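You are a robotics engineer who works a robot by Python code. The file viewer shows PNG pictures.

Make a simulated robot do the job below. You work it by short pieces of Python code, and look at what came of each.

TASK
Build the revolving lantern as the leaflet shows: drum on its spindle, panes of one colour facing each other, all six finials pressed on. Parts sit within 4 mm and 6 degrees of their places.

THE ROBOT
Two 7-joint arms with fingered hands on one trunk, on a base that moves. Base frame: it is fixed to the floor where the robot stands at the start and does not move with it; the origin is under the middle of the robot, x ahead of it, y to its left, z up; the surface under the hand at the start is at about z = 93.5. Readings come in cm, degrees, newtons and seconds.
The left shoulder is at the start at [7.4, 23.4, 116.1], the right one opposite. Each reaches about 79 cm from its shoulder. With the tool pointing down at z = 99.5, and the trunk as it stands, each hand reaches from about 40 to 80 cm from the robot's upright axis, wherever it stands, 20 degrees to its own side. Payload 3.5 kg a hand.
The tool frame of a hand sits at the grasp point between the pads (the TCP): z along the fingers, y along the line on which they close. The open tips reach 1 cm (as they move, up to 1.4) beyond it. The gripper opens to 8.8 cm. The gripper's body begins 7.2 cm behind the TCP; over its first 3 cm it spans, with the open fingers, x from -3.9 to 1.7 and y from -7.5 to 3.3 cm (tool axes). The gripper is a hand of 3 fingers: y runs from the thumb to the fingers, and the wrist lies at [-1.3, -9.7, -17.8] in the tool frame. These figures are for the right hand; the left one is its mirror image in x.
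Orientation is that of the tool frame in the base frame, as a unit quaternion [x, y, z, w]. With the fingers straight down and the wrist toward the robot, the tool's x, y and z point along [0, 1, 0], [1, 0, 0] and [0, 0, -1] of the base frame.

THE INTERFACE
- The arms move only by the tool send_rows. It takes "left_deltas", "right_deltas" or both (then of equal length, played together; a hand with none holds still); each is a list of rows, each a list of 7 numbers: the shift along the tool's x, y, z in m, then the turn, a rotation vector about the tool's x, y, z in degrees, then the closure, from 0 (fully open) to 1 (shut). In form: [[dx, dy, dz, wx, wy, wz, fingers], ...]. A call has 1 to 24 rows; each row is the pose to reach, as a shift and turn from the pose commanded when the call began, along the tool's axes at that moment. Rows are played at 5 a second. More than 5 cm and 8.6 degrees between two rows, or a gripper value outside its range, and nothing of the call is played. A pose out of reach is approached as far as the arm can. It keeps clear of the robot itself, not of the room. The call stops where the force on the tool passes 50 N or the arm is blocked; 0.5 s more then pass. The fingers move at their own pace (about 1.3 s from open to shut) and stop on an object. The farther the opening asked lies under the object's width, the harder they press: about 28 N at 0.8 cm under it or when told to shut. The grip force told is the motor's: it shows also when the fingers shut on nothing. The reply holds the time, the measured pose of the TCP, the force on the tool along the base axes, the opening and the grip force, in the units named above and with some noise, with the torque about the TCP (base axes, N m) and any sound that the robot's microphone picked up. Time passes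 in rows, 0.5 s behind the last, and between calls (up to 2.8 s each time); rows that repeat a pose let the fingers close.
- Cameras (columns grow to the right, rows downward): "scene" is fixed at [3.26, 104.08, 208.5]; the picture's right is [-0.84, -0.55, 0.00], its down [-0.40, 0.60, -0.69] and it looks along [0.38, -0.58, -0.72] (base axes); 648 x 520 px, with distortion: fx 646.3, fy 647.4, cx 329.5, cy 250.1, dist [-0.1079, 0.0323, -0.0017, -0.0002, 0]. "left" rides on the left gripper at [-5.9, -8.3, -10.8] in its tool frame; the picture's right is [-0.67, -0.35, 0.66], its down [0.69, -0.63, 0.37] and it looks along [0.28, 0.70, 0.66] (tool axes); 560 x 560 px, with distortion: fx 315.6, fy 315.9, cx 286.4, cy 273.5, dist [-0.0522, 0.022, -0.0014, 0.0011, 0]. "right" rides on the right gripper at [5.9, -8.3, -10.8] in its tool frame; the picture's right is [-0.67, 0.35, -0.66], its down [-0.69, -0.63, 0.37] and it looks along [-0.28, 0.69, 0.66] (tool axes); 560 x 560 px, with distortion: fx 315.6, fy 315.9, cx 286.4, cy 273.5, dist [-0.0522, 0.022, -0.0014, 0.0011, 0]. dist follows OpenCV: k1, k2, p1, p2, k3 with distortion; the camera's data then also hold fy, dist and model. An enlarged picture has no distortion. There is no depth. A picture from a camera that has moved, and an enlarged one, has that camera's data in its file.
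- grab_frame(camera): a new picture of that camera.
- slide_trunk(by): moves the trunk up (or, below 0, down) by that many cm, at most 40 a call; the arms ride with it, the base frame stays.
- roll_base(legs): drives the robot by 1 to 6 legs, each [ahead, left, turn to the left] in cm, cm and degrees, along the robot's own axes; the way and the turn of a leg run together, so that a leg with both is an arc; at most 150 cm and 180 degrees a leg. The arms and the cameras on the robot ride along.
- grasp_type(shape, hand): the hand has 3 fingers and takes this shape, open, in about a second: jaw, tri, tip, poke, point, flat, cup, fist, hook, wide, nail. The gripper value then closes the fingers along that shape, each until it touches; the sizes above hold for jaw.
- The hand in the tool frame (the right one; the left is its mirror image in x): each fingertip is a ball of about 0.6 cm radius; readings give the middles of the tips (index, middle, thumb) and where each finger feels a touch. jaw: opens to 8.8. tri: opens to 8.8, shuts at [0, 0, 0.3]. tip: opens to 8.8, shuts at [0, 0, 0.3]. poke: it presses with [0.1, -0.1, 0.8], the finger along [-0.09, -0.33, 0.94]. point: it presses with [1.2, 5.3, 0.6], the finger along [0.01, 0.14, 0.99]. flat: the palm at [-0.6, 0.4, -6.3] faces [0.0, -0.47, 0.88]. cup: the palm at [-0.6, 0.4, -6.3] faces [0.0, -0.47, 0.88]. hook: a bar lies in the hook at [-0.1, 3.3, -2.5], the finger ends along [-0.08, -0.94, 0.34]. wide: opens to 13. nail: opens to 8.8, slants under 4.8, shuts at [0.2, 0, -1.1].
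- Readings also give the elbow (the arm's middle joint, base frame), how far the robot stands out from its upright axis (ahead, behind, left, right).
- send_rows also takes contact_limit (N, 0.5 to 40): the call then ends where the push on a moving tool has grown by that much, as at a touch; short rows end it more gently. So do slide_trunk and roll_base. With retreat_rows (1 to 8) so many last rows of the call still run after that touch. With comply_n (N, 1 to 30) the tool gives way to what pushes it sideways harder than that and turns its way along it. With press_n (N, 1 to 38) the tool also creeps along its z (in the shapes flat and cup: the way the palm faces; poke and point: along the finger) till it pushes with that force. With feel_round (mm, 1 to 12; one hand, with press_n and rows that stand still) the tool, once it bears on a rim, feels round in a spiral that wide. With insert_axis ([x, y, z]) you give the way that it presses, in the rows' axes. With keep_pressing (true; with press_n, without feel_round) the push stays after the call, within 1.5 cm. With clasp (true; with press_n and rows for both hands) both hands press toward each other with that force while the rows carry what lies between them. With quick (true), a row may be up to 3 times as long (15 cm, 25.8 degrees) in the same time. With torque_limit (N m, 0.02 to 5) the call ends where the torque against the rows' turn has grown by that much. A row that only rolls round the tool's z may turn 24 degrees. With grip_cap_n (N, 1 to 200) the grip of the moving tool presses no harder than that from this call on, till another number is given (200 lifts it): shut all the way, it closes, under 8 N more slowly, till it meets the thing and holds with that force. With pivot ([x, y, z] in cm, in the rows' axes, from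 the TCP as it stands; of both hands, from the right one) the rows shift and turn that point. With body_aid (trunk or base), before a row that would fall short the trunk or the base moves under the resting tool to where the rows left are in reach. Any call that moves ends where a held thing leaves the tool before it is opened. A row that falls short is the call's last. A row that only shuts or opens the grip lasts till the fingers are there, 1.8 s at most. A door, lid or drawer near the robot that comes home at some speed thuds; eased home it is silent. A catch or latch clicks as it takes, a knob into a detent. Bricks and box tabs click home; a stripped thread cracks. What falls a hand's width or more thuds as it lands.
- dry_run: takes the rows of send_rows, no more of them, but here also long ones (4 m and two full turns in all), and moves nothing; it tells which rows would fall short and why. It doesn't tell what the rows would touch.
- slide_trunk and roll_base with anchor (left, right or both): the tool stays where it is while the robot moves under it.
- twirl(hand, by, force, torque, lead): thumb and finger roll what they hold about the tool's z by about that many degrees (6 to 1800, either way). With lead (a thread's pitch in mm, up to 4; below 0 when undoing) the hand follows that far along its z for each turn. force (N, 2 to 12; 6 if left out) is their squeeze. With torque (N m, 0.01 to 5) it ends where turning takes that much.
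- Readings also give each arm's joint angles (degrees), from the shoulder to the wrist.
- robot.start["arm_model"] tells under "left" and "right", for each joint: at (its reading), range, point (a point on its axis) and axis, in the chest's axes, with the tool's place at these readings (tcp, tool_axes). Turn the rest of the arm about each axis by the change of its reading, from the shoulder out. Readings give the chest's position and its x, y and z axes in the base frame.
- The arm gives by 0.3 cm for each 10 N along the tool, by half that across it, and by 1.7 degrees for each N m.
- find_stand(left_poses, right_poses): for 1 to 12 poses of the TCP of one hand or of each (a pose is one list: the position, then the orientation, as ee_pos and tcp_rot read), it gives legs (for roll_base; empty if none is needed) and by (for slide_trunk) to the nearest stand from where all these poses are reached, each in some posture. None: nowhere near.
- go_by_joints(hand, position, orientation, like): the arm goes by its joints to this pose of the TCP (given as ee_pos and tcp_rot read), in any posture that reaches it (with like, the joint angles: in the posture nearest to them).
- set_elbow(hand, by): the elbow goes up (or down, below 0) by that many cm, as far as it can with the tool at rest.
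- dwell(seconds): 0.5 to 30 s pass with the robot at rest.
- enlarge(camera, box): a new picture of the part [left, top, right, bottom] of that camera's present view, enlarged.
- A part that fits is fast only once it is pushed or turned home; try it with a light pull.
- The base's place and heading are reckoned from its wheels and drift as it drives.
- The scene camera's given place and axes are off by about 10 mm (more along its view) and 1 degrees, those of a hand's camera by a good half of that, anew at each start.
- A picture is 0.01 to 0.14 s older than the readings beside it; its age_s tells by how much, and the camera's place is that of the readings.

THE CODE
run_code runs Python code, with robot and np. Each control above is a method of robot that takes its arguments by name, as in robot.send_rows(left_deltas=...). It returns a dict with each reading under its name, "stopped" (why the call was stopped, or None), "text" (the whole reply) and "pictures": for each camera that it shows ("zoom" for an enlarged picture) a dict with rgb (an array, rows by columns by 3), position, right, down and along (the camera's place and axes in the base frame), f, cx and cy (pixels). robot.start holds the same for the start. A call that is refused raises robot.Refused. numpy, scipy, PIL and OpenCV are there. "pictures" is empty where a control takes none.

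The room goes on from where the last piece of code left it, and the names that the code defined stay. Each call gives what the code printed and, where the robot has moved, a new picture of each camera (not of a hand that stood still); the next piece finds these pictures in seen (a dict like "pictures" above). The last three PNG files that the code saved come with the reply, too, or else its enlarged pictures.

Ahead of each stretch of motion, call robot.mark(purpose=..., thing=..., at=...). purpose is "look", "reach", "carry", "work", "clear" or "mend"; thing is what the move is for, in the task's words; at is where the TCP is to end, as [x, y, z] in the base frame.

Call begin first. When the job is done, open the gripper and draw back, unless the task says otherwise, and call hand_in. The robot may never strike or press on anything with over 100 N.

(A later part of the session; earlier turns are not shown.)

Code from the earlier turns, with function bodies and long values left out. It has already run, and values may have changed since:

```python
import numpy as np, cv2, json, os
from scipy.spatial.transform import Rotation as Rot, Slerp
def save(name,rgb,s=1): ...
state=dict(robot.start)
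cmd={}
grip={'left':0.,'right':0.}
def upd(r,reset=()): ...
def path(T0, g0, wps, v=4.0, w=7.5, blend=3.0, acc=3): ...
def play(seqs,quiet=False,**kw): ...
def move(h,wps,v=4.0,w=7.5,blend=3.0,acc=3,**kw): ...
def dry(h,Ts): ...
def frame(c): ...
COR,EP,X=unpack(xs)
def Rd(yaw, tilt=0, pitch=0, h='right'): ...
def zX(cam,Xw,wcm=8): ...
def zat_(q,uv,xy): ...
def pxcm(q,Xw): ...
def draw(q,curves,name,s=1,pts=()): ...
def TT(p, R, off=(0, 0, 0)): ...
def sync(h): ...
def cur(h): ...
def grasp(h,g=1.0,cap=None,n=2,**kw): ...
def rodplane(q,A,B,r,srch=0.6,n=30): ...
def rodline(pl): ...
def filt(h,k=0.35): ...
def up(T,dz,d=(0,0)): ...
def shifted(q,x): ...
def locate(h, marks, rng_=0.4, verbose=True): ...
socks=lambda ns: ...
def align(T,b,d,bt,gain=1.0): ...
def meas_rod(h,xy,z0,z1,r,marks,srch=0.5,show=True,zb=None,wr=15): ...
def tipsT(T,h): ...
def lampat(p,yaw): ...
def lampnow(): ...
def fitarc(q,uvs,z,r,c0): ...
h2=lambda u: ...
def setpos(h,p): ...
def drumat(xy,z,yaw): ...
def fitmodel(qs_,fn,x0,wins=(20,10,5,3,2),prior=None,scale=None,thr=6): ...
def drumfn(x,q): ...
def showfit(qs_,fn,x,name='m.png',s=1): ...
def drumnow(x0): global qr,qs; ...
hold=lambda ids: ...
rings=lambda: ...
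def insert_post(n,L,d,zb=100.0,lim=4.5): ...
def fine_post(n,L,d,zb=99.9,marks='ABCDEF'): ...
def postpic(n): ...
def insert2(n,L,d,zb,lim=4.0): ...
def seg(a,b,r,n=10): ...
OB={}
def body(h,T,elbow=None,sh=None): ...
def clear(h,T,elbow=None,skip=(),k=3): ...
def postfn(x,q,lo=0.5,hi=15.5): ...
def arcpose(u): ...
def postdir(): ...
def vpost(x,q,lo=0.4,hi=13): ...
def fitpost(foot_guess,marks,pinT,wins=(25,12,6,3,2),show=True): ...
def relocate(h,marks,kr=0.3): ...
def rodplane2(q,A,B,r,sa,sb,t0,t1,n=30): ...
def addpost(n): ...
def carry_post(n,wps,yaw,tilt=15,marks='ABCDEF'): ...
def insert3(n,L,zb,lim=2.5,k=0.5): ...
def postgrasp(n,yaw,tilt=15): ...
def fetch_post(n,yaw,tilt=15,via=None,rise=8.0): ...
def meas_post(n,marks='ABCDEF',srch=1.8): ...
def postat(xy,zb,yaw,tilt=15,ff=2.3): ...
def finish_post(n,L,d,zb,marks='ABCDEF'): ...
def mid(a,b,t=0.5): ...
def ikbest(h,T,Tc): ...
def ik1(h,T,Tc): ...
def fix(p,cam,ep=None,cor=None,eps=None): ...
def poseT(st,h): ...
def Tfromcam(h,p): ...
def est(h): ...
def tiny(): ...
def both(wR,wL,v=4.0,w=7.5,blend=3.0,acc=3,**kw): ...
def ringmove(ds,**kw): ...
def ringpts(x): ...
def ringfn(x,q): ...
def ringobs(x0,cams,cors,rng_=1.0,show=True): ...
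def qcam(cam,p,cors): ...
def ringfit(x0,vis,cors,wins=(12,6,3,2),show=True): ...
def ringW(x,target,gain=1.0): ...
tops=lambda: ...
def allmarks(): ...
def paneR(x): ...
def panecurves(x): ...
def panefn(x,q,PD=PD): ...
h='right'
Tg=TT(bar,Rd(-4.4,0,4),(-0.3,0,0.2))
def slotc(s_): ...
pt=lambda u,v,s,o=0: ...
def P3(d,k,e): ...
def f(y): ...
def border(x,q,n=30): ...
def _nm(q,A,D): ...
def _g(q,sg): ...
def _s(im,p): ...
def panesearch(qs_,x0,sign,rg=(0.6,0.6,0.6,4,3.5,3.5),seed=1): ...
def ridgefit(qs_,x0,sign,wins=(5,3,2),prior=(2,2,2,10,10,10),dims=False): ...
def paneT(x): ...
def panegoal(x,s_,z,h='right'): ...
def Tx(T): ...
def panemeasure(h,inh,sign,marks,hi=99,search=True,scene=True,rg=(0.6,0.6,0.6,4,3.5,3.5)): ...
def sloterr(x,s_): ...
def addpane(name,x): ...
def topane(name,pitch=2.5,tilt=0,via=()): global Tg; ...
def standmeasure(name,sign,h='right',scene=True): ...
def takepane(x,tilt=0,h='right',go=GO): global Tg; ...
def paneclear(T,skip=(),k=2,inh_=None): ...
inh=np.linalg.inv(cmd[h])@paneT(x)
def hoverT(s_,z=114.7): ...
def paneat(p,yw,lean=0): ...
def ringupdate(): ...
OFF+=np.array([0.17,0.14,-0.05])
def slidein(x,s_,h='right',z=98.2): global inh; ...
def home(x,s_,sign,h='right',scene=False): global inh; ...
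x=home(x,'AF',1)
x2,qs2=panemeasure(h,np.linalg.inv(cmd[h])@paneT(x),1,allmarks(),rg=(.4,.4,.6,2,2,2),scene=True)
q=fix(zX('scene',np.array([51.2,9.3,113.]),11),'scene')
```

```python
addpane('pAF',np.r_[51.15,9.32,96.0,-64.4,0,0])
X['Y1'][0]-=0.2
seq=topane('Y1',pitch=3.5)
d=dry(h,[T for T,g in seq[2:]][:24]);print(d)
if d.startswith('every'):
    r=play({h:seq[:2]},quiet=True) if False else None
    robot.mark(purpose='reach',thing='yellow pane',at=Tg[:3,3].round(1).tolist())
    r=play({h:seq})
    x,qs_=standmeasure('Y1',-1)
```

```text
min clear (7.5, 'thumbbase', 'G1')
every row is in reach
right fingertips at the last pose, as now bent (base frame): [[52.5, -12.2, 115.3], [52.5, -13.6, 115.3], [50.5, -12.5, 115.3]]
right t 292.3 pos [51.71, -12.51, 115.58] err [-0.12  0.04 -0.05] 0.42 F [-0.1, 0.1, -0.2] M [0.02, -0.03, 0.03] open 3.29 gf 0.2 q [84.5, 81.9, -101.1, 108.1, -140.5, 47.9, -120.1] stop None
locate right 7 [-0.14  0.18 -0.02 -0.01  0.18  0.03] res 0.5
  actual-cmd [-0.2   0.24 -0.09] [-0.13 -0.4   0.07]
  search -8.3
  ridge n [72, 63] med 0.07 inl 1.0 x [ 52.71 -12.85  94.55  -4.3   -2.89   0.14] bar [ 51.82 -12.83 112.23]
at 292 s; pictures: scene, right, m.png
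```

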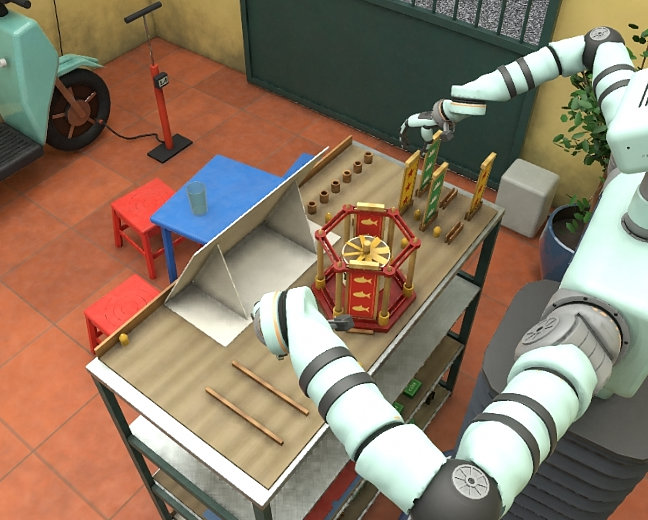

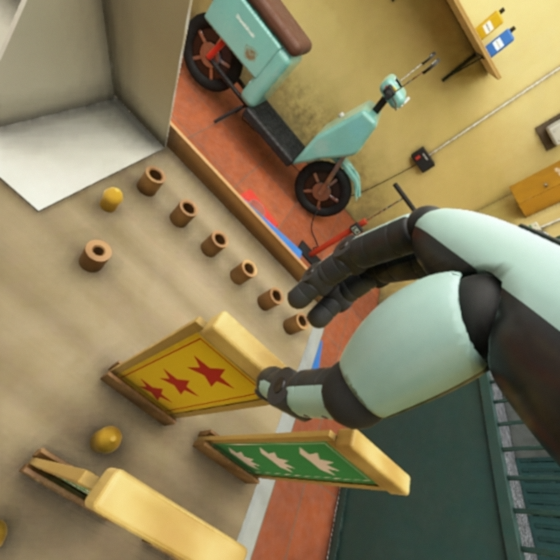

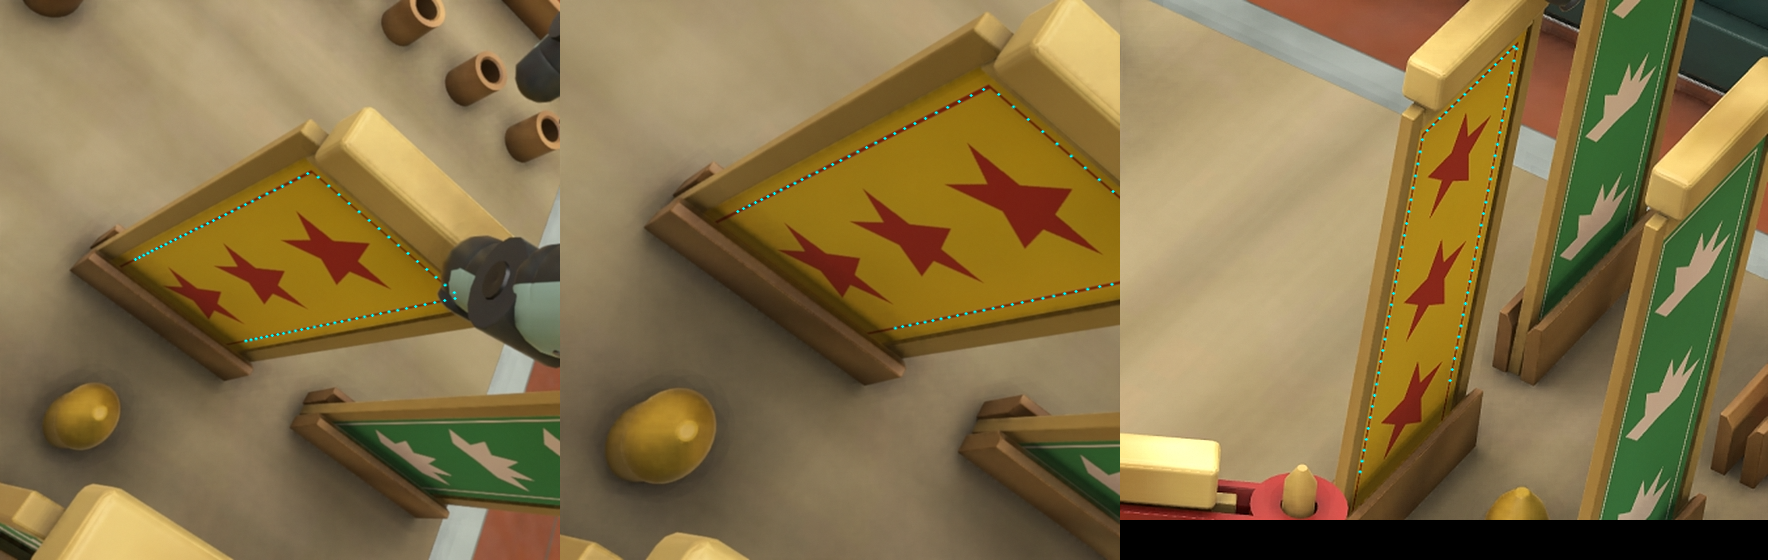

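```python
GO=(-0.3,0.22,0.52)
r=takepane(x,go=GO)
def carry(x,s_,wpsfn,sign,thing):
    global inh,seq
    inh=np.linalg.inv(cmd[h])@paneT(x);print(inh[:3,3])
    wps=wpsfn(x[:3])+[hoverT(s_)]
    seq=path(cmd[h],grip[h],[(T,1.0) for T in wps],v=3.5,w=6,blend=3)
    cl=[paneclear(T,k=1)[0] for T,g in seq];print(len(seq),cl)
    d=dry(h,[T for T,g in seq][:24]);print(d)
    if min(c[0] for c in cl)>0.7 and d.startswith('every'):
        g_=slotc(s_)[1];robot.mark(purpose='carry',thing=thing,at=[round(float(g_[0]),1),round(float(g_[1]),1),114.2])
        r=play({h:seq});print(state[h+'_fingertips'])
        ringupdate()
        x,qs_=panemeasure(h,inh,sign,allmarks());sloterr(x,s_);print((np.linalg.inv(cmd[h])@paneT(x))[:3,3])
    return x
OB.pop('Y1',None)
if not r['stopped'] and state['right_grip_force']>6 and 0.55<state['right_opening']<0.95:
    x=carry(x,'AB',lambda f0:[paneat(f0+[-.15,0,4],-4.4,-2),paneat([54.5,-4,116.8],-4.4),paneat([56,15,116.6],-4.4)],-1,'yellow pane')
```

```text
right t 293.8 pos [51.54, -12.8, 112.8] err [ 0.09 -0.3  -0.06] 0.49 F [0.1, 0.7, -1.0] M [0.0, 0.0, -0.01] open 2.72 gf 0.1 q [79.9, 80.6, -100.5, 107.4, -146.9, 46.2, -114.2] stop None
right t 295.6 pos [51.57, -12.81, 112.85] err [ 0.12 -0.31 -0.01] 0.49 F [3.1, -0.9, 0.8] M [0.02, 0.0, 0.04] open 0.78 gf 7.9 q [79.9, 80.7, -100.4, 107.4, -147.0, 46.2, -114.2] stop None
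[[0.52, 0.9, 0.46], [-0.91, 0.99, 0.32], [-0.02, -1.11, 0.14]] ['right_touch: [[0.51, 0.48, 0.37], [-0.89, 0.52, 0.25], [-0.02, -0.69, 0.21]]']
[-0.24 -0.24 18.21]
16 [(3.1, 'G2'), (3.2, 'G2'), (4.3, 'G2'), (5.7, 'G2'), (7.2, 'G2'), (7.7, 'G1'), (8.0, 'G1'), (8.9, 'G1'), (8.7, 'pAF'), (6.1, 'pAF'), (3.8, 'pAF'), (2.3, 'postA'), (2.2, 'postA'), (2.2, 'postA'), (1.4, 'postA'), (1.1, 'postA')]
every row is in reach
right fingertips at the last pose, as now bent (base frame): [[56.5, 16.9, 132.6], [56.5, 15.5, 132.7], [54.5, 16.6, 132.8]]
right t 296.7 pos [51.62, -12.71, 115.56] err [0. 0. 0.] 0.0 F [-0.5, -0.1, 1.1] M [0.02, 0.03, -0.01] open 0.0 gf 3.0 q [83.9, 82.3, -100.2, 108.6, -141.4, 48.9, -119.8] stop stopped in row 4 (right hand): the held thing left the tool; the commanded pose is now the measured one
[[0.55, 0.31, 0.4], [-0.98, 0.35, 0.37], [0.07, -0.69, 0.29]]
  ring moved [0.   0.01] -0.04 n 6 res 0.01 centre [47.42 17.14]
locate right 6 [-0.2   0.13  0.01  0.01  0.09  0.06] res 0.4
  actual-cmd [-0.11  0.3   0.08] [-0.04  0.02  0.1 ]
  search -6.69
  ridge n [55, 47, 29] med 0.14 inl 0.97 x [ 52.47 -12.77  97.71  -3.56  -2.84   0.08] bar [ 51.59 -12.74 115.39]
  foot across -1.32 along -29.42 z 97.71 | at ring across -2.07 along -29.47 | yaw 0.8 lean -2.8 inpl 0.1
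[-0.21 -0.38 17.82]
at 297 s; pictures: scene, right, m.png
```

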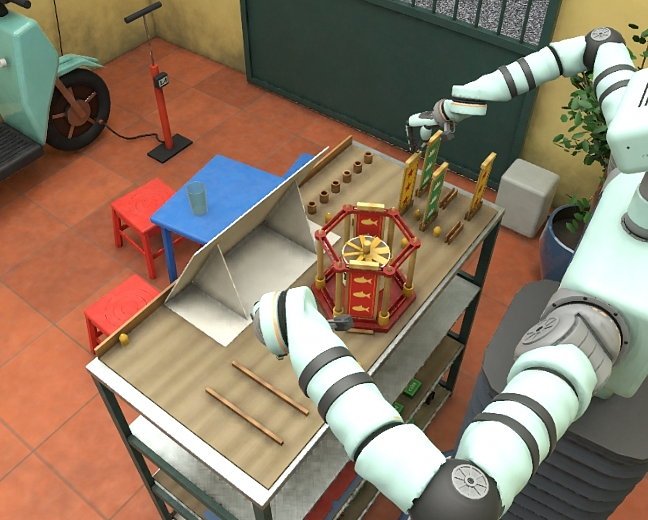

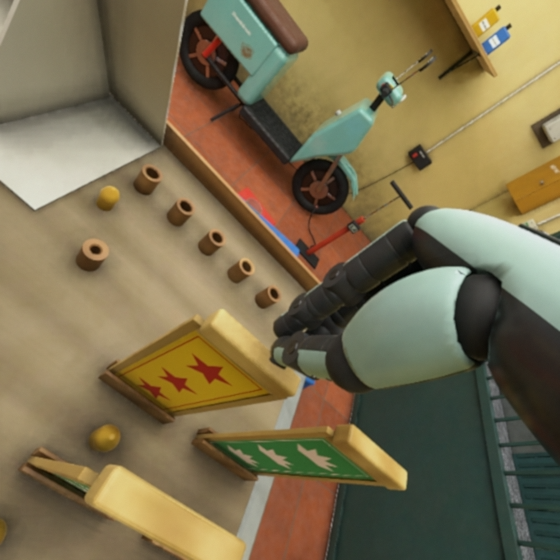

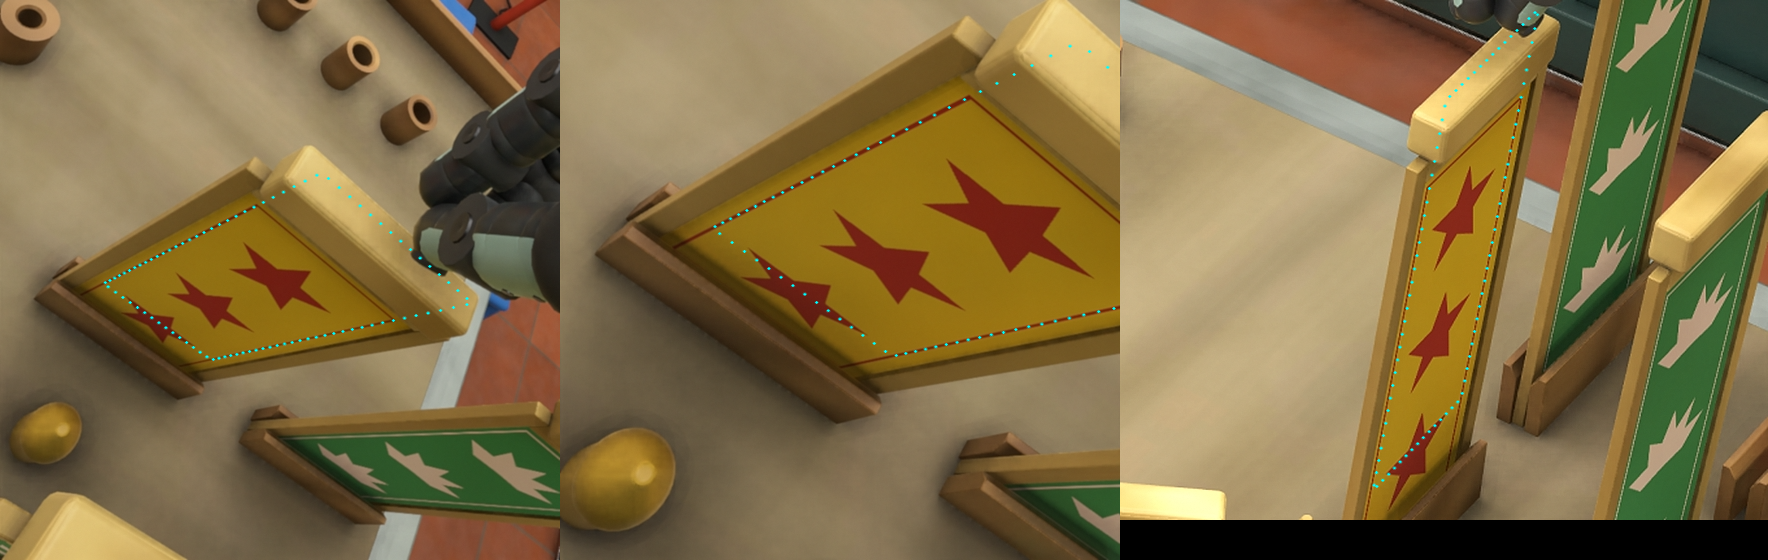

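```python
x,qs_=standmeasure('Y1',-1)
def takepane(x,tilt=0,h='right',go=(-0.3,0.12,0.43),pre=None):
    global Tg
    xu=np.array(x,float);xu[4]=x[4]*0.3;xu[0]+=0.015*(x[4]-xu[4])
    bar=paneR(xu)@[0,0,17.7]+xu[:3]
    Tg=TT(bar,Rd(x[3]-0.5,tilt,1.8-xu[4]),go)
    seq=(pre or [])+path(cmd[h],0.6,[(up(Tg,1.6),0.6),(Tg,0.62)],v=1.3,blend=0.6,acc=2)
    r=play({h:seq},contact_limit=4)
    if r['stopped']: return r,xu
    r=grasp(h,1.0,cap=8,n=2);return r,xu
robot.mark(purpose='mend',thing='yellow pane',at=[52.2,-12.6,112.7])
r,xu=takepane(x,pre=[(cmd[h].copy(),0.6)]*3)
print(xu)
q=zX(h,Tg[:3,3],9);q2=zX('scene',Tg[:3,3],12);save('a.png',np.hstack([q['rgb'][:520],q2['rgb']]),1.2)
```

```text
locate right 6 [-0.2   0.13  0.01  0.01  0.09  0.06] res 0.4
  actual-cmd [ 0.  0. -0.] [-0.03 -0.01  0.05]
  search -8.41
  ridge n [75, 63] med 0.1 inl 1.0 x [ 52.71 -12.84  94.55  -4.36  -2.84   0.11] bar [ 51.84 -12.81 112.22]
right t 299.8 pos [52.19, -12.8, 112.92] err [ 0.03 -0.25  0.12] 0.35 F [-0.4, -0.8, -0.2] M [-0.01, 0.03, -0.01] open 3.32 gf 0.0 q [80.6, 79.2, -100.2, 104.5, -141.6, 46.1, -118.6] stop None
right t 301.5 pos [52.2, -12.84, 112.91] err [ 0.04 -0.29  0.11] 0.28 F [0.2, 0.0, 1.4] M [-0.03, 0.02, 0.0] open 0.53 gf 8.1 q [80.6, 79.2, -100.2, 104.5, -141.6, 46.0, -118.7] stop None
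[[0.47, 0.92, 0.25], [-1.0, 0.98, 0.37], [0.0, -1.08, 0.35]] ['right_touch: [[0.47, 0.64, 0.29], [-1.01, 0.67, 0.36], [0.02, -0.55, 0.28]]']
[ 52.68 -12.84  94.55  -4.36  -0.85   0.11]
at 301 s; pictures: scene, right, m.png, a.png
```

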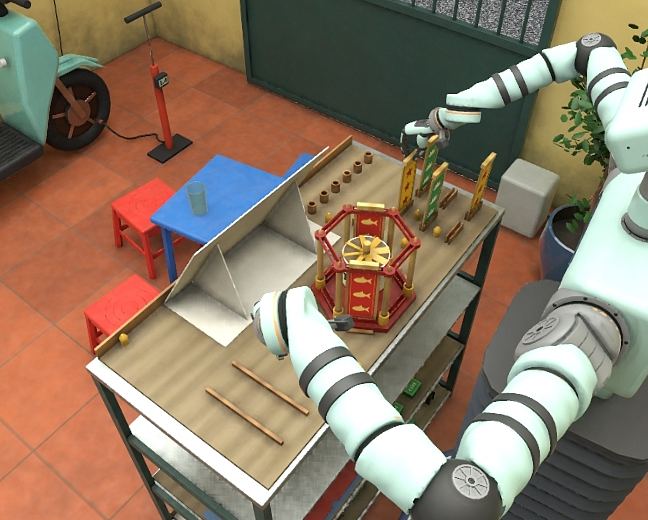

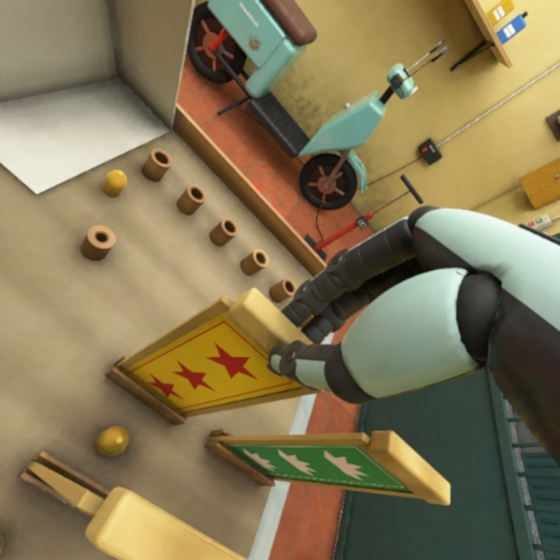

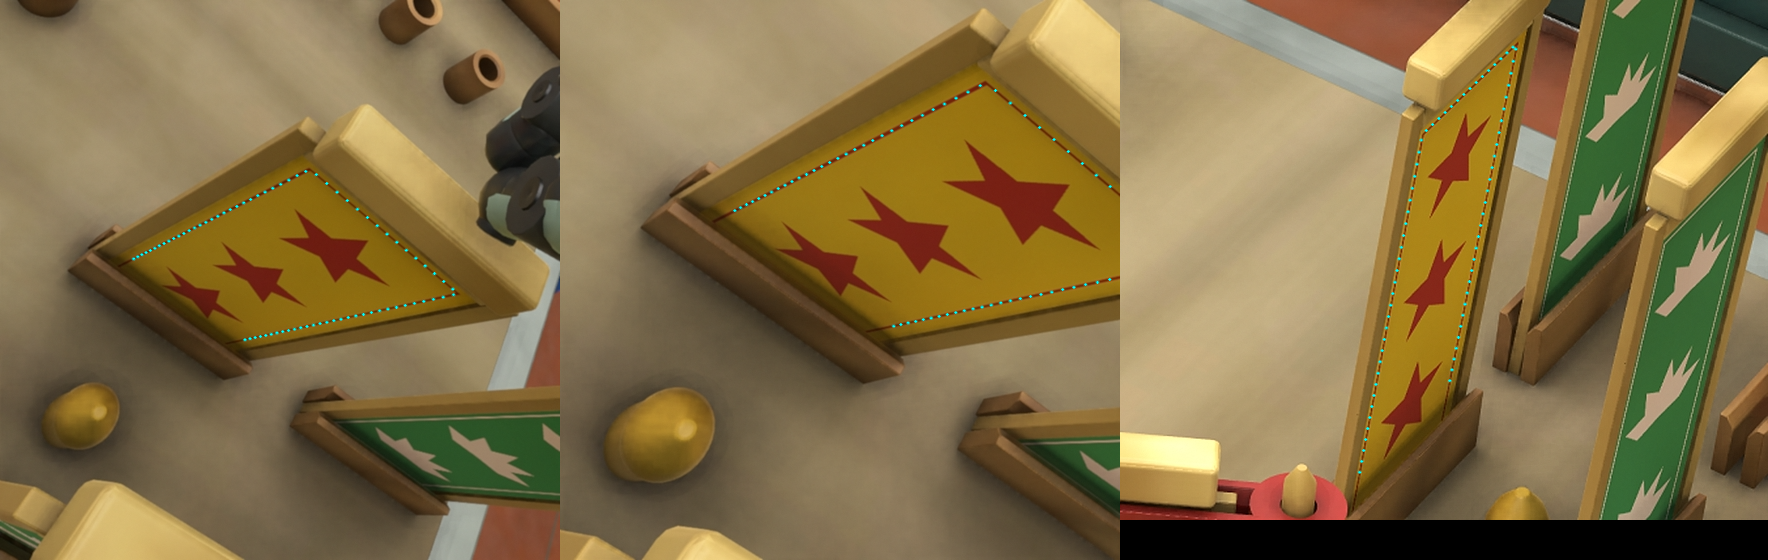

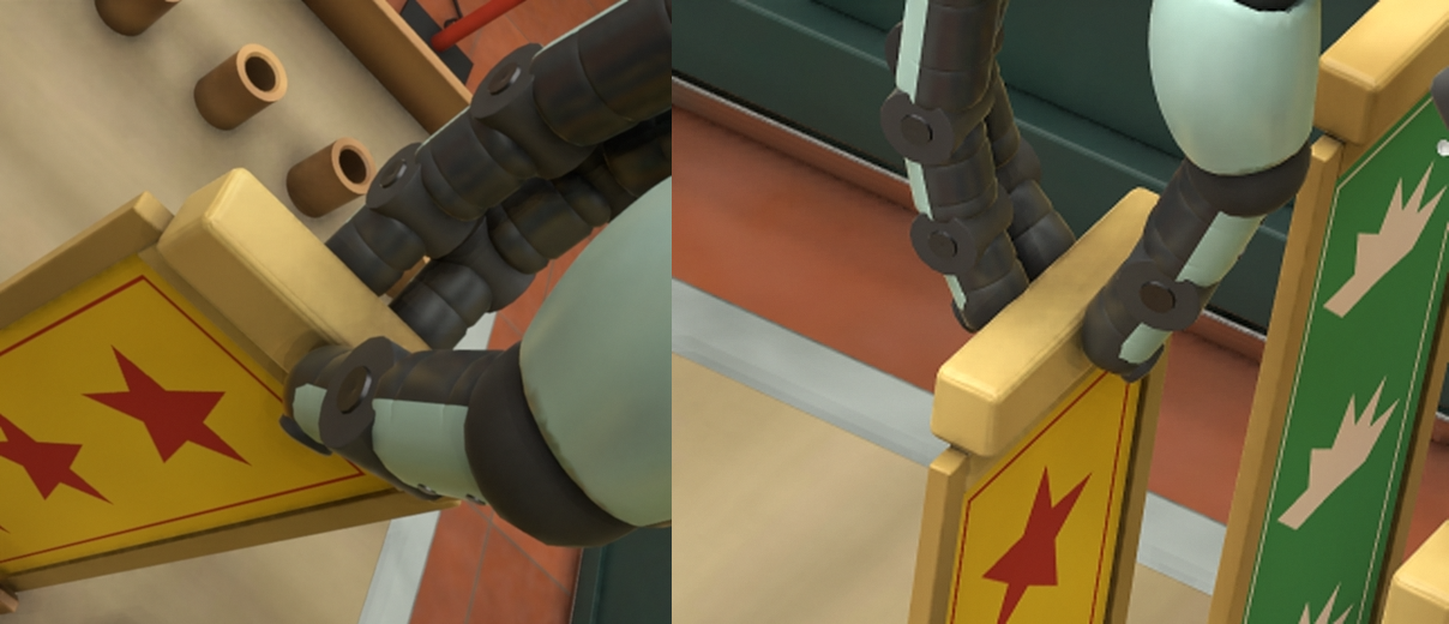

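```python
def carry(x,s_,wpsfn,sign,thing):
    global inh,seq
    inh=np.linalg.inv(cmd[h])@paneT(x);print(inh[:3,3])
    wps=wpsfn(x[:3])+[hoverT(s_)]
    seq=path(cmd[h],grip[h],[(T,1.0) for T in wps],v=3.5,w=6,blend=2.5,acc=4)
    cl=[paneclear(T,k=1)[0] for T,g in seq];print(len(seq),cl)
    d=dry(h,[T for T,g in seq][:24]);print(d)
    if min(c[0] for c in cl)>0.7 and d.startswith('every'):
        g_=slotc(s_)[1];robot.mark(purpose='carry',thing=thing,at=[round(float(g_[0]),1),round(float(g_[1]),1),114.2])
        r=play({h:seq});print(state[h+'_fingertips'])
        if r['stopped']: return x
        ringupdate()
        x,qs_=panemeasure(h,inh,sign,allmarks());sloterr(x,s_);print((np.linalg.inv(cmd[h])@paneT(x))[:3,3])
    return x
x=carry(xu,'AB',lambda f0:[paneat(f0+[0,0,5.5],-4.4,-0.5),paneat([54.5,-4,116.8],-4.4),paneat([56,15,116.6],-4.4)],-1,'yellow pane')
```

```text
[-0.26 -0.44 18.12]
17 [(3.1, 'G2'), (3.2, 'G2'), (3.3, 'G2'), (4.5, 'G2'), (6.0, 'G2'), (7.6, 'G1'), (7.9, 'G1'), (8.3, 'G1'), (9.6, 'G1'), (7.5, 'pAF'), (4.9, 'pAF'), (2.9, 'pAF'), (2.2, 'postA'), (2.2, 'postA'), (1.9, 'postA'), (1.3, 'postA'), (1.1, 'postA')]
every row is in reach
right fingertips at the last pose, as now bent (base frame): [[56.7, 17.0, 132.7], [56.6, 15.5, 132.6], [54.6, 16.7, 132.6]]
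right t 306.1 pos [55.72, 16.5, 132.95] err [-0.09 -0.29 -0.01] 0.24 F [-0.1, -0.5, -0.6] M [-0.01, 0.02, -0.04] open 0.62 gf 7.8 q [113.1, 42.6, -94.5, 88.1, -123.8, 81.7, -125.1] stop None
[[0.47, 0.92, 0.25], [-0.97, 0.92, 0.36], [0.15, -1.03, 0.3]]
  ring moved [ 0. -0.] 0.01 n 6 res 0.01 centre [47.42 17.14]
locate right 10 [-0.21  0.23  0.03 -0.07 -0.05  0.01] res 1.8
  actual-cmd [-0.38 -0.04 -0.1 ] [-0.01 -0.2   0.01]
  search -11.48
  ridge n [72, 67, 87] med 0.09 inl 0.94 x [ 55.73  17.09 114.56  -8.89   0.03   1.99] bar [ 55.65  16.48 132.25]
  foot across -0.36 along 0.60 z 114.56 | at ring across -0.36 along 0.65 | yaw -4.5 lean 0.0 inpl 2.0
[ 0.4  -0.46 18.16]
at 306 s; pictures: scene, right, m.png
```

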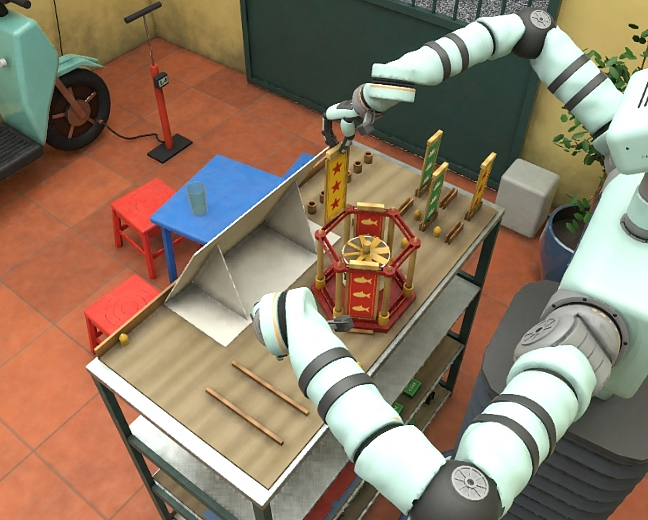

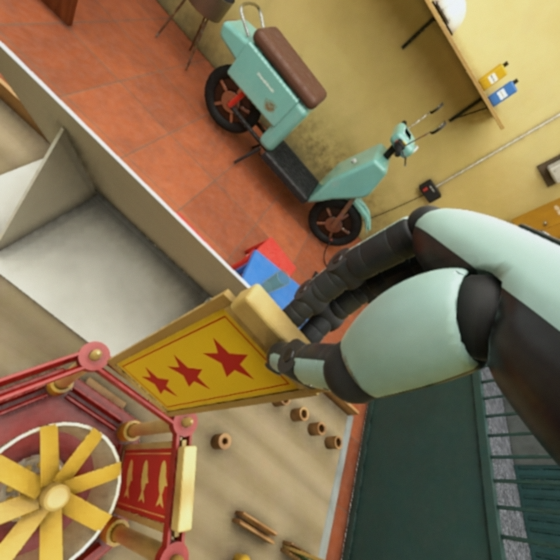

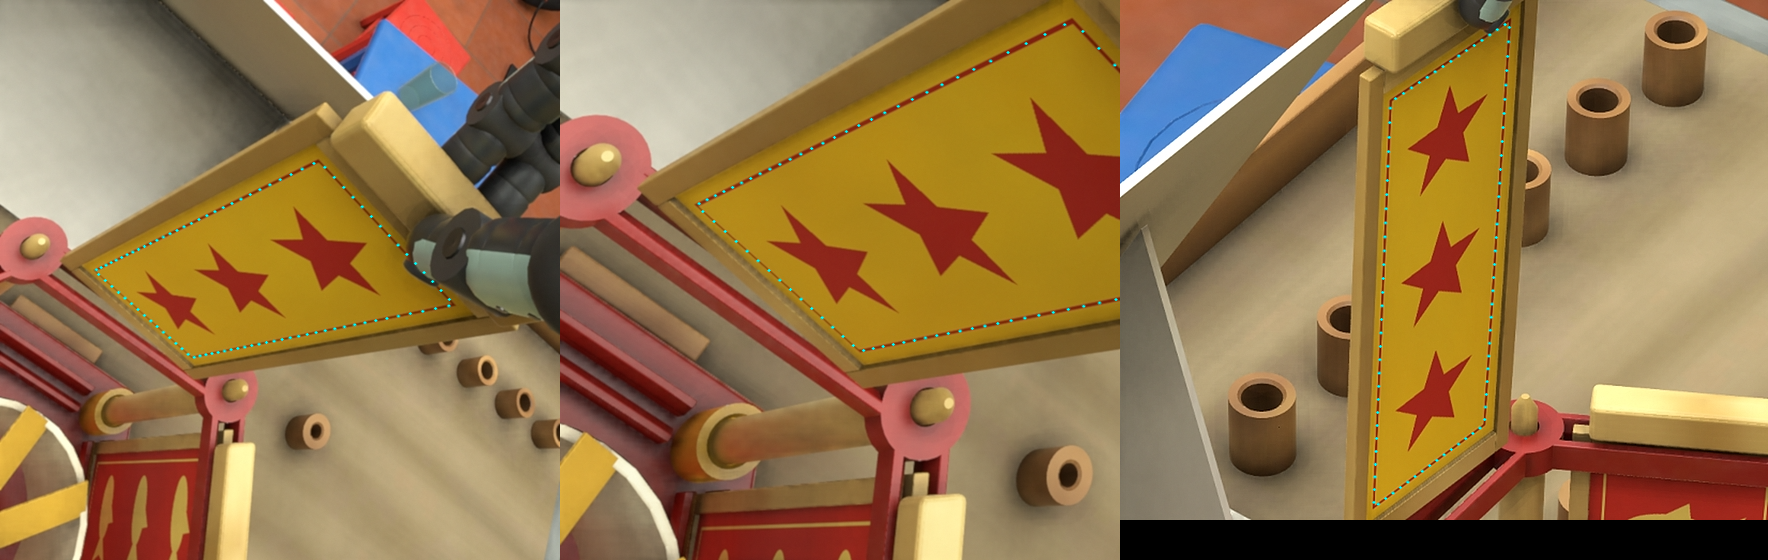

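```python
Ta=panegoal(x,'AB',113.7);inh=np.linalg.inv(cmd[h])@paneT(x)
r=move(h,[(Ta,1.0)],v=0.5,w=1.8,acc=2,contact_limit=2.5);print(state[h+'_fingertips'])
x,qs_=panemeasure(h,inh,-1,allmarks(),rg=(.4,.4,.4,3,2,2));sloterr(x,'AB');print((np.linalg.inv(cmd[h])@paneT(x))[:3,3])
```

```text
right t 307.9 pos [56.14, 16.57, 132.14] err [ 0.33 -0.18  0.14] 0.16 F [0.1, -0.5, -0.1] M [0.0, 0.0, 0.0] open 0.68 gf 7.7 q [112.1, 42.1, -94.7, 87.1, -123.2, 79.3, -129.4] stop None
[[0.47, 0.92, 0.25], [-0.87, 1.01, 0.37], [0.01, -1.12, 0.31]]
locate right 9 [-0.32  0.05 -0.04 -0.08 -0.03 -0.01] res 1.7
  actual-cmd [0.04 0.05 0.06] [ 0.03 -0.12 -0.  ]
  search -11.4
  ridge n [71, 64, 85] med 0.1 inl 0.95 x [ 56.24  15.95 113.77  -3.97  -0.55  -1.7 ] bar [ 56.1   16.49 131.46]
  foot across 0.23 along -0.50 z 113.77 | at ring across 0.23 along -0.55 | yaw 0.4 lean -0.6 inpl -1.7
[-0.17 -0.32 18.18]
at 308 s; pictures: scene, right, m.png
```

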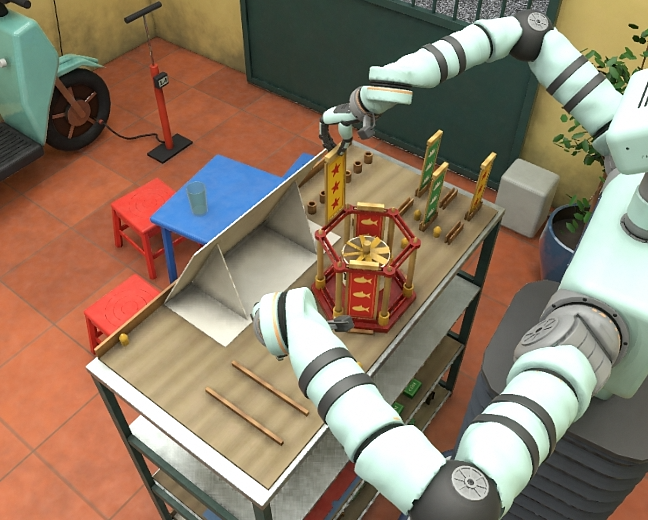

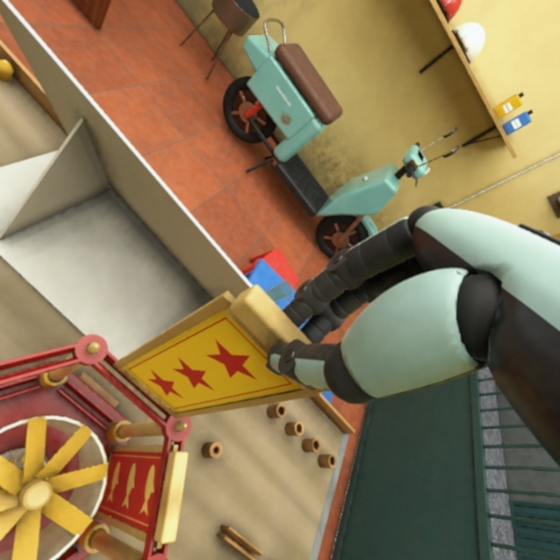

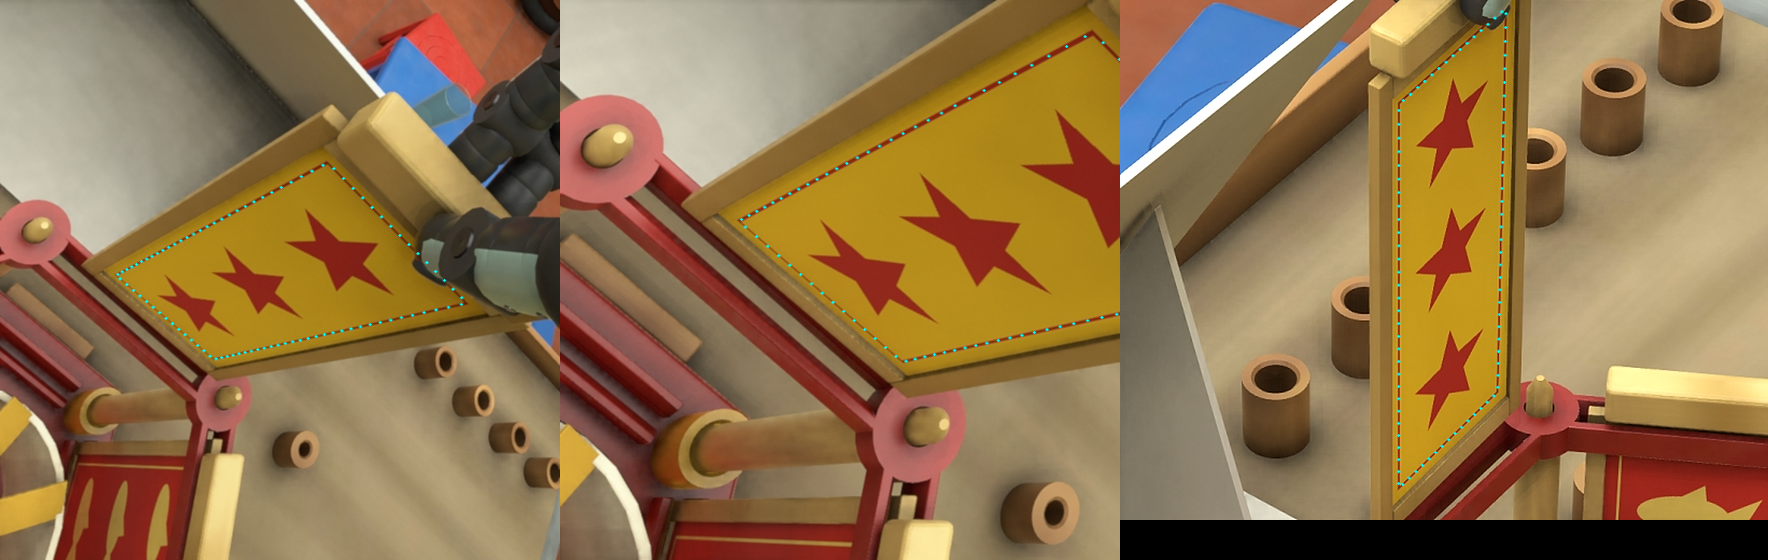

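```python
def inhand(h,inh_,sign):
    qf=fix(frame(h),h);T=Tfromcam(h,frame(h));x0=Tx(T@inh_);R=paneR(x0)
    qs_=[fix(zX(h,x0[:3]+R@[0,0,9],15),h)]
    qs_[0].update(lo=0,hi=99)
    x=panesearch(qs_,x0,sign,(.3,.3,.3,3,2,2.5));x=ridgefit(qs_,x,sign)
    return np.linalg.inv(T)@paneT(x)
I0=np.linalg.inv(cmd[h])@paneT(x)
Is=[inhand(h,I0,-1)]
for i in range(2):
    upd(robot.dwell(seconds=0.5));Is.append(inhand(h,I0,-1));print(state[h+'_fingertips'],state[h+'_grip_force'])
for I in Is: print(I[:3,3],(I@[0,0,17.7,1])[:3],np.degrees(Rot.from_matrix(I0[:3,:3].T@I[:3,:3]).as_rotvec()))
tiny()
```

```text
search -3.82
  ridge n [72] med 0.02 inl 0.99 x [ 56.56  15.93 113.81  -4.01  -0.64  -1.67] bar [ 56.4   16.46 131.51]
  search -3.79
  ridge n [70] med 0.02 inl 1.0 x [ 56.48  15.92 113.81  -2.89  -0.4   -1.73] bar [ 56.38  16.46 131.51]
[[0.47, 0.92, 0.25], [-0.87, 1.01, 0.37], [0.01, -1.12, 0.31]] 8.0
  search -3.77
  ridge n [69] med 0.02 inl 1.0 x [ 56.37  15.94 113.83  -1.88  -0.    -1.66] bar [ 56.38  16.45 131.53]
[[0.47, 0.92, 0.25], [-0.87, 1.01, 0.37], [0.08, -1.09, 0.13]] 7.9
[-0.15 -0.34 18.17] [-0.27  0.08  0.48] [-0.02 -0.02 -0.05]
[-0.18 -0.41 18.17] [-0.29  0.07  0.48] [-0.07  0.19  1.07]
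[-0.16 -0.53 18.15] [-0.29  0.07  0.46] [0.01 0.57 2.09]
at 309 s; pictures: scene, t.png
```

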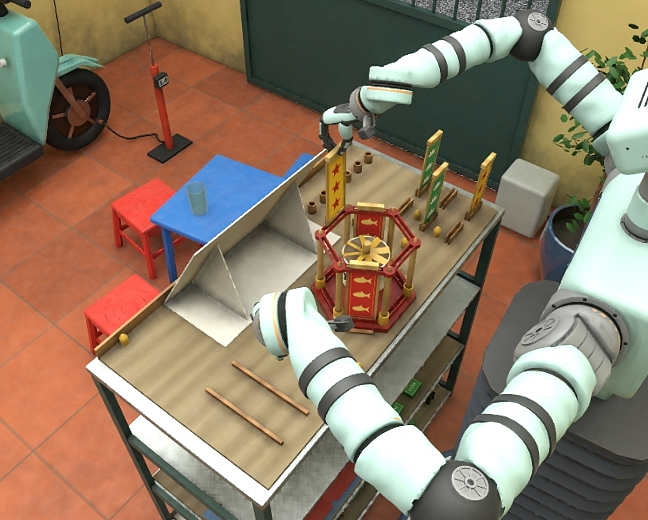

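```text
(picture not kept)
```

```python
x=Tx(cmd[h]@Is[1]);sloterr(x,'AB')
r=slidein(x,'AB')
x,qs_=panemeasure(h,inh,-1,allmarks(),rg=(.4,.4,.4,3,2,2.5),scene=False)
sloterr(x,'AB');print((np.linalg.inv(cmd[h])@paneT(x))[:3,3])
```

```text
foot across 0.15 along -0.51 z 113.77 | at ring across 0.14 along -0.56 | yaw 1.5 lean -0.3 inpl -1.8
right t 316.6 pos [56.14, 16.48, 116.51] err [ 0.31 -0.28  0.  ] 0.37 F [0.0, 0.3, -0.4] M [0.02, -0.02, -0.02] open 0.54 gf 7.9 q [97.4, 36.8, -100.3, 89.6, -138.7, 69.7, -109.7] stop None
[[0.66, 0.97, 0.37], [-0.96, 0.9, 0.4], [0.04, -1.03, 0.32]]
locate right 7 [-0.24  0.16  0.07 -0.03  0.12  0.05] res 11.9
  actual-cmd [ 0.06 -0.08  0.14] [-0.18 -0.14  0.  ]
  search -6.01
  ridge n [62, 64] med 0.09 inl 1.0 x [55.95 16.61 98.28 -3.37  0.48  0.7 ] bar [ 56.08  16.39 115.98]
  foot across -0.10 along 0.14 z 98.28 | at ring across 0.01 along -0.04 | yaw 1.0 lean 0.5 inpl 0.7
[ 0.06 -0.58 18.23]
at 317 s; pictures: scene, right, m.png
```

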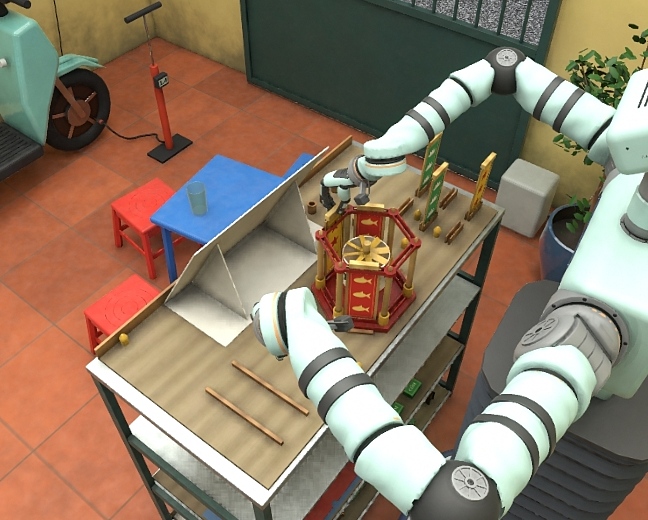

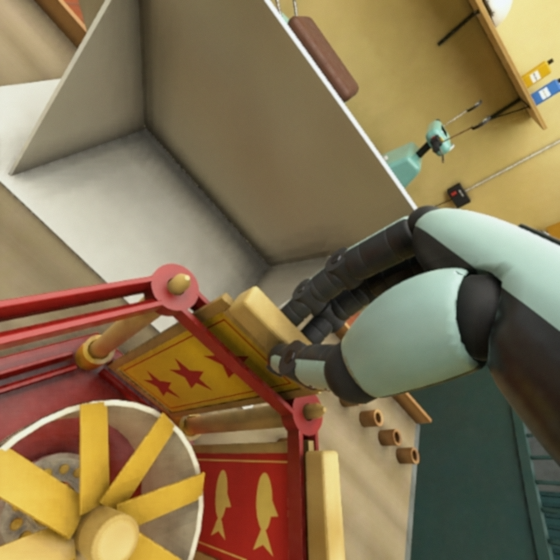

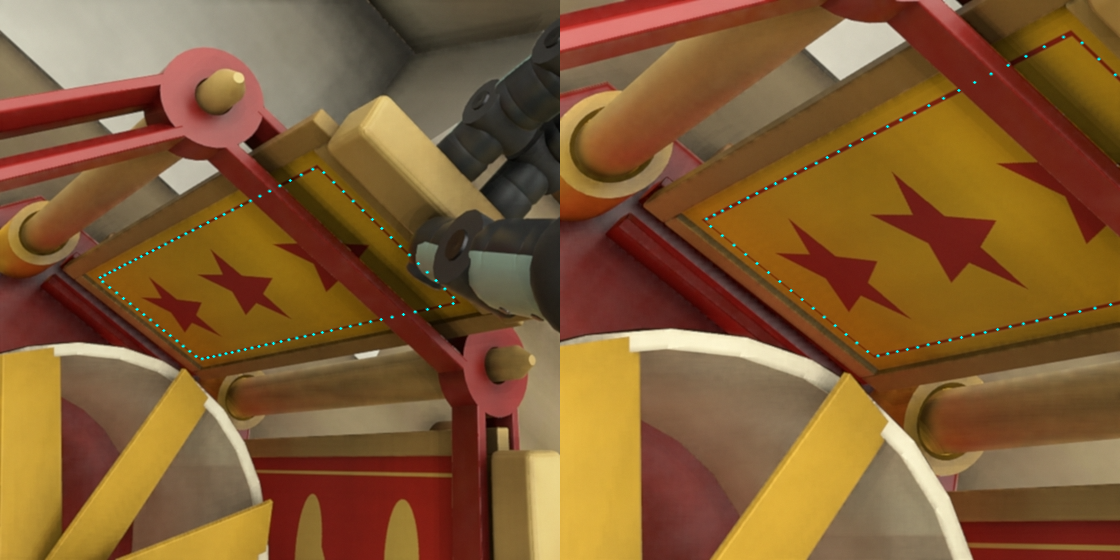

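```python
x=home(x,'AB',-1)
q=fix(zX('scene',np.r_[slotc('AB')[0]],13),'scene');draw(q,panecurves(np.r_[slotc('AB')[1][:2],96.0,-4.4,0,0]),'a.png',1.3)
```

```text
right t 318.9 pos [56.24, 16.58, 114.45] err [0. 0. 0.] 0.0 F [-0.3, -0.2, 0.7] M [-0.02, -0.01, 0.01] open 0.54 gf 8.1 q [95.7, 34.6, -101.4, 87.9, -140.8, 69.4, -107.4] stop stopped in row 8 (right hand): the force on the tool changed by as much as was asked; the commanded pose now lies on the row's line, as far along as the tool got
locate right 7 [-0.2   0.19  0.03 -0.03 -0.08  0.11] res 0.9
  actual-cmd [-0.3   0.26 -0.04] [-0.03 -0.03 -0.13]
  search -5.35
  ridge n [61, 57] med 0.11 inl 0.95 x [56.07 16.54 95.82 -3.63  0.19 -0.12] bar [ 56.13  16.57 113.52]
  foot across 0.02 along 0.07 z 95.82 | at ring across 0.07 along 0.10 | yaw 0.8 lean 0.2 inpl -0.1
[ 0.03 -0.62 18.45]
at 319 s; pictures: scene, right, m.png, a.png
```

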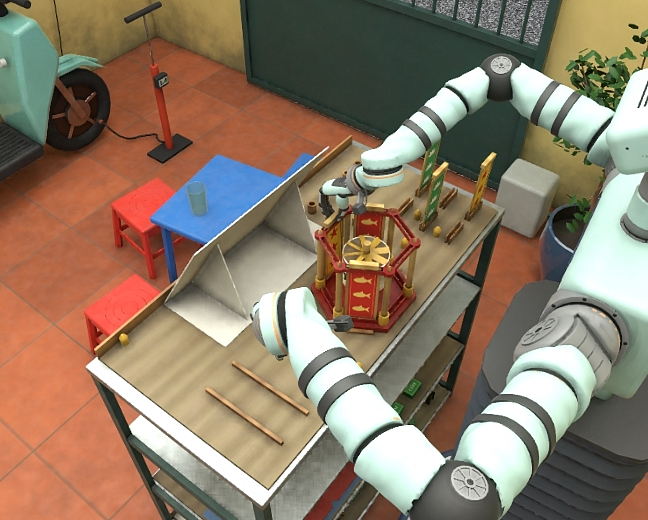

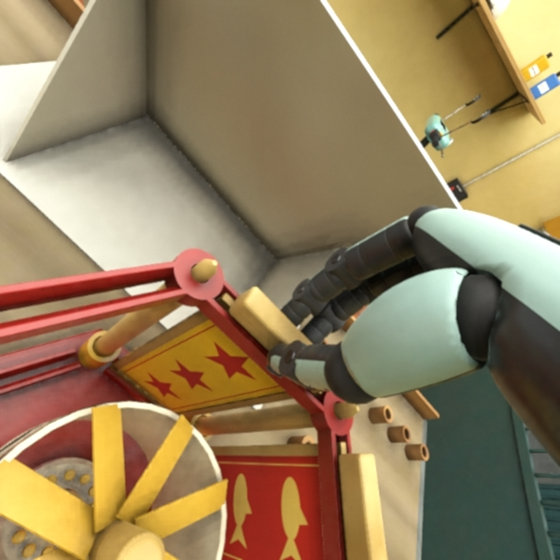

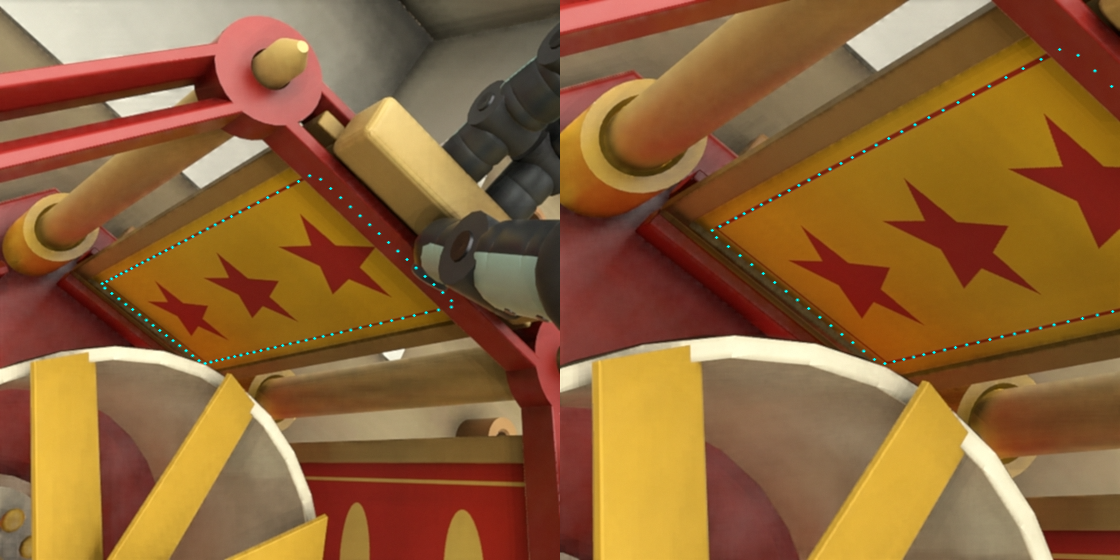

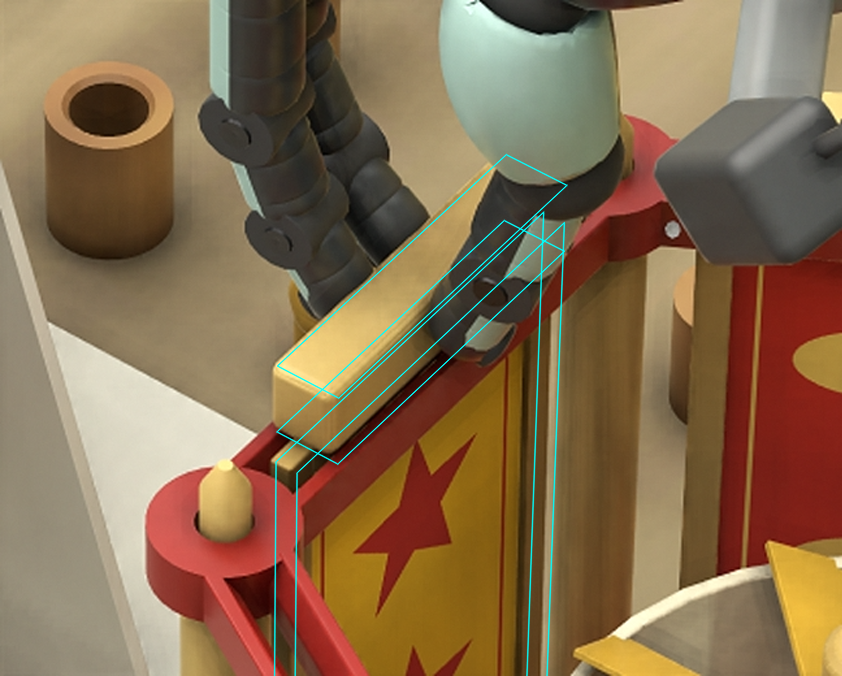

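```python
addpane('pAB',np.r_[slotc('AB')[1][:2],96.0,-4.4,0,0])
X['Y2'][0]+=0.3
seq=topane('Y2',pitch=2.6)
d=dry(h,[T for T,g in seq[2:]][:24]);print(d)
if d.startswith('every'):
    robot.mark(purpose='reach',thing='yellow pane',at=Tg[:3,3].round(1).tolist())
    r=play({h:seq})
    X['Y2'][0]-=0.3
    x,qs_=standmeasure('Y2',-1)
```

```text
min clear (7.4, 'thumbbase', 'Y2')
every row is in reach
right fingertips at the last pose, as now bent (base frame): [[37.5, -21.4, 115.3], [37.3, -23.0, 115.2], [35.4, -21.9, 115.2]]
right t 324.8 pos [36.73, -21.97, 115.65] err [ 0.24 -0.14  0.02] 0.28 F [-0.3, 0.6, -0.3] M [-0.01, -0.01, 0.0] open 3.32 gf 0.1 q [88.6, 114.3, -115.4, 127.8, -140.3, 36.3, -128.2] stop None
locate right 6 [-0.16  0.1   0.04 -0.02  0.1   0.09] res 0.6
  actual-cmd [ 0.09 -0.07 -0.02] [-0.11 -0.22 -0.3 ]
  search -7.93
  ridge n [74, 65] med 0.09 inl 1.0 x [ 36.97 -22.16  94.54  -4.35  -2.92   0.11] bar [ 36.07 -22.13 112.22]
at 325 s; pictures: scene, right, m.png
```

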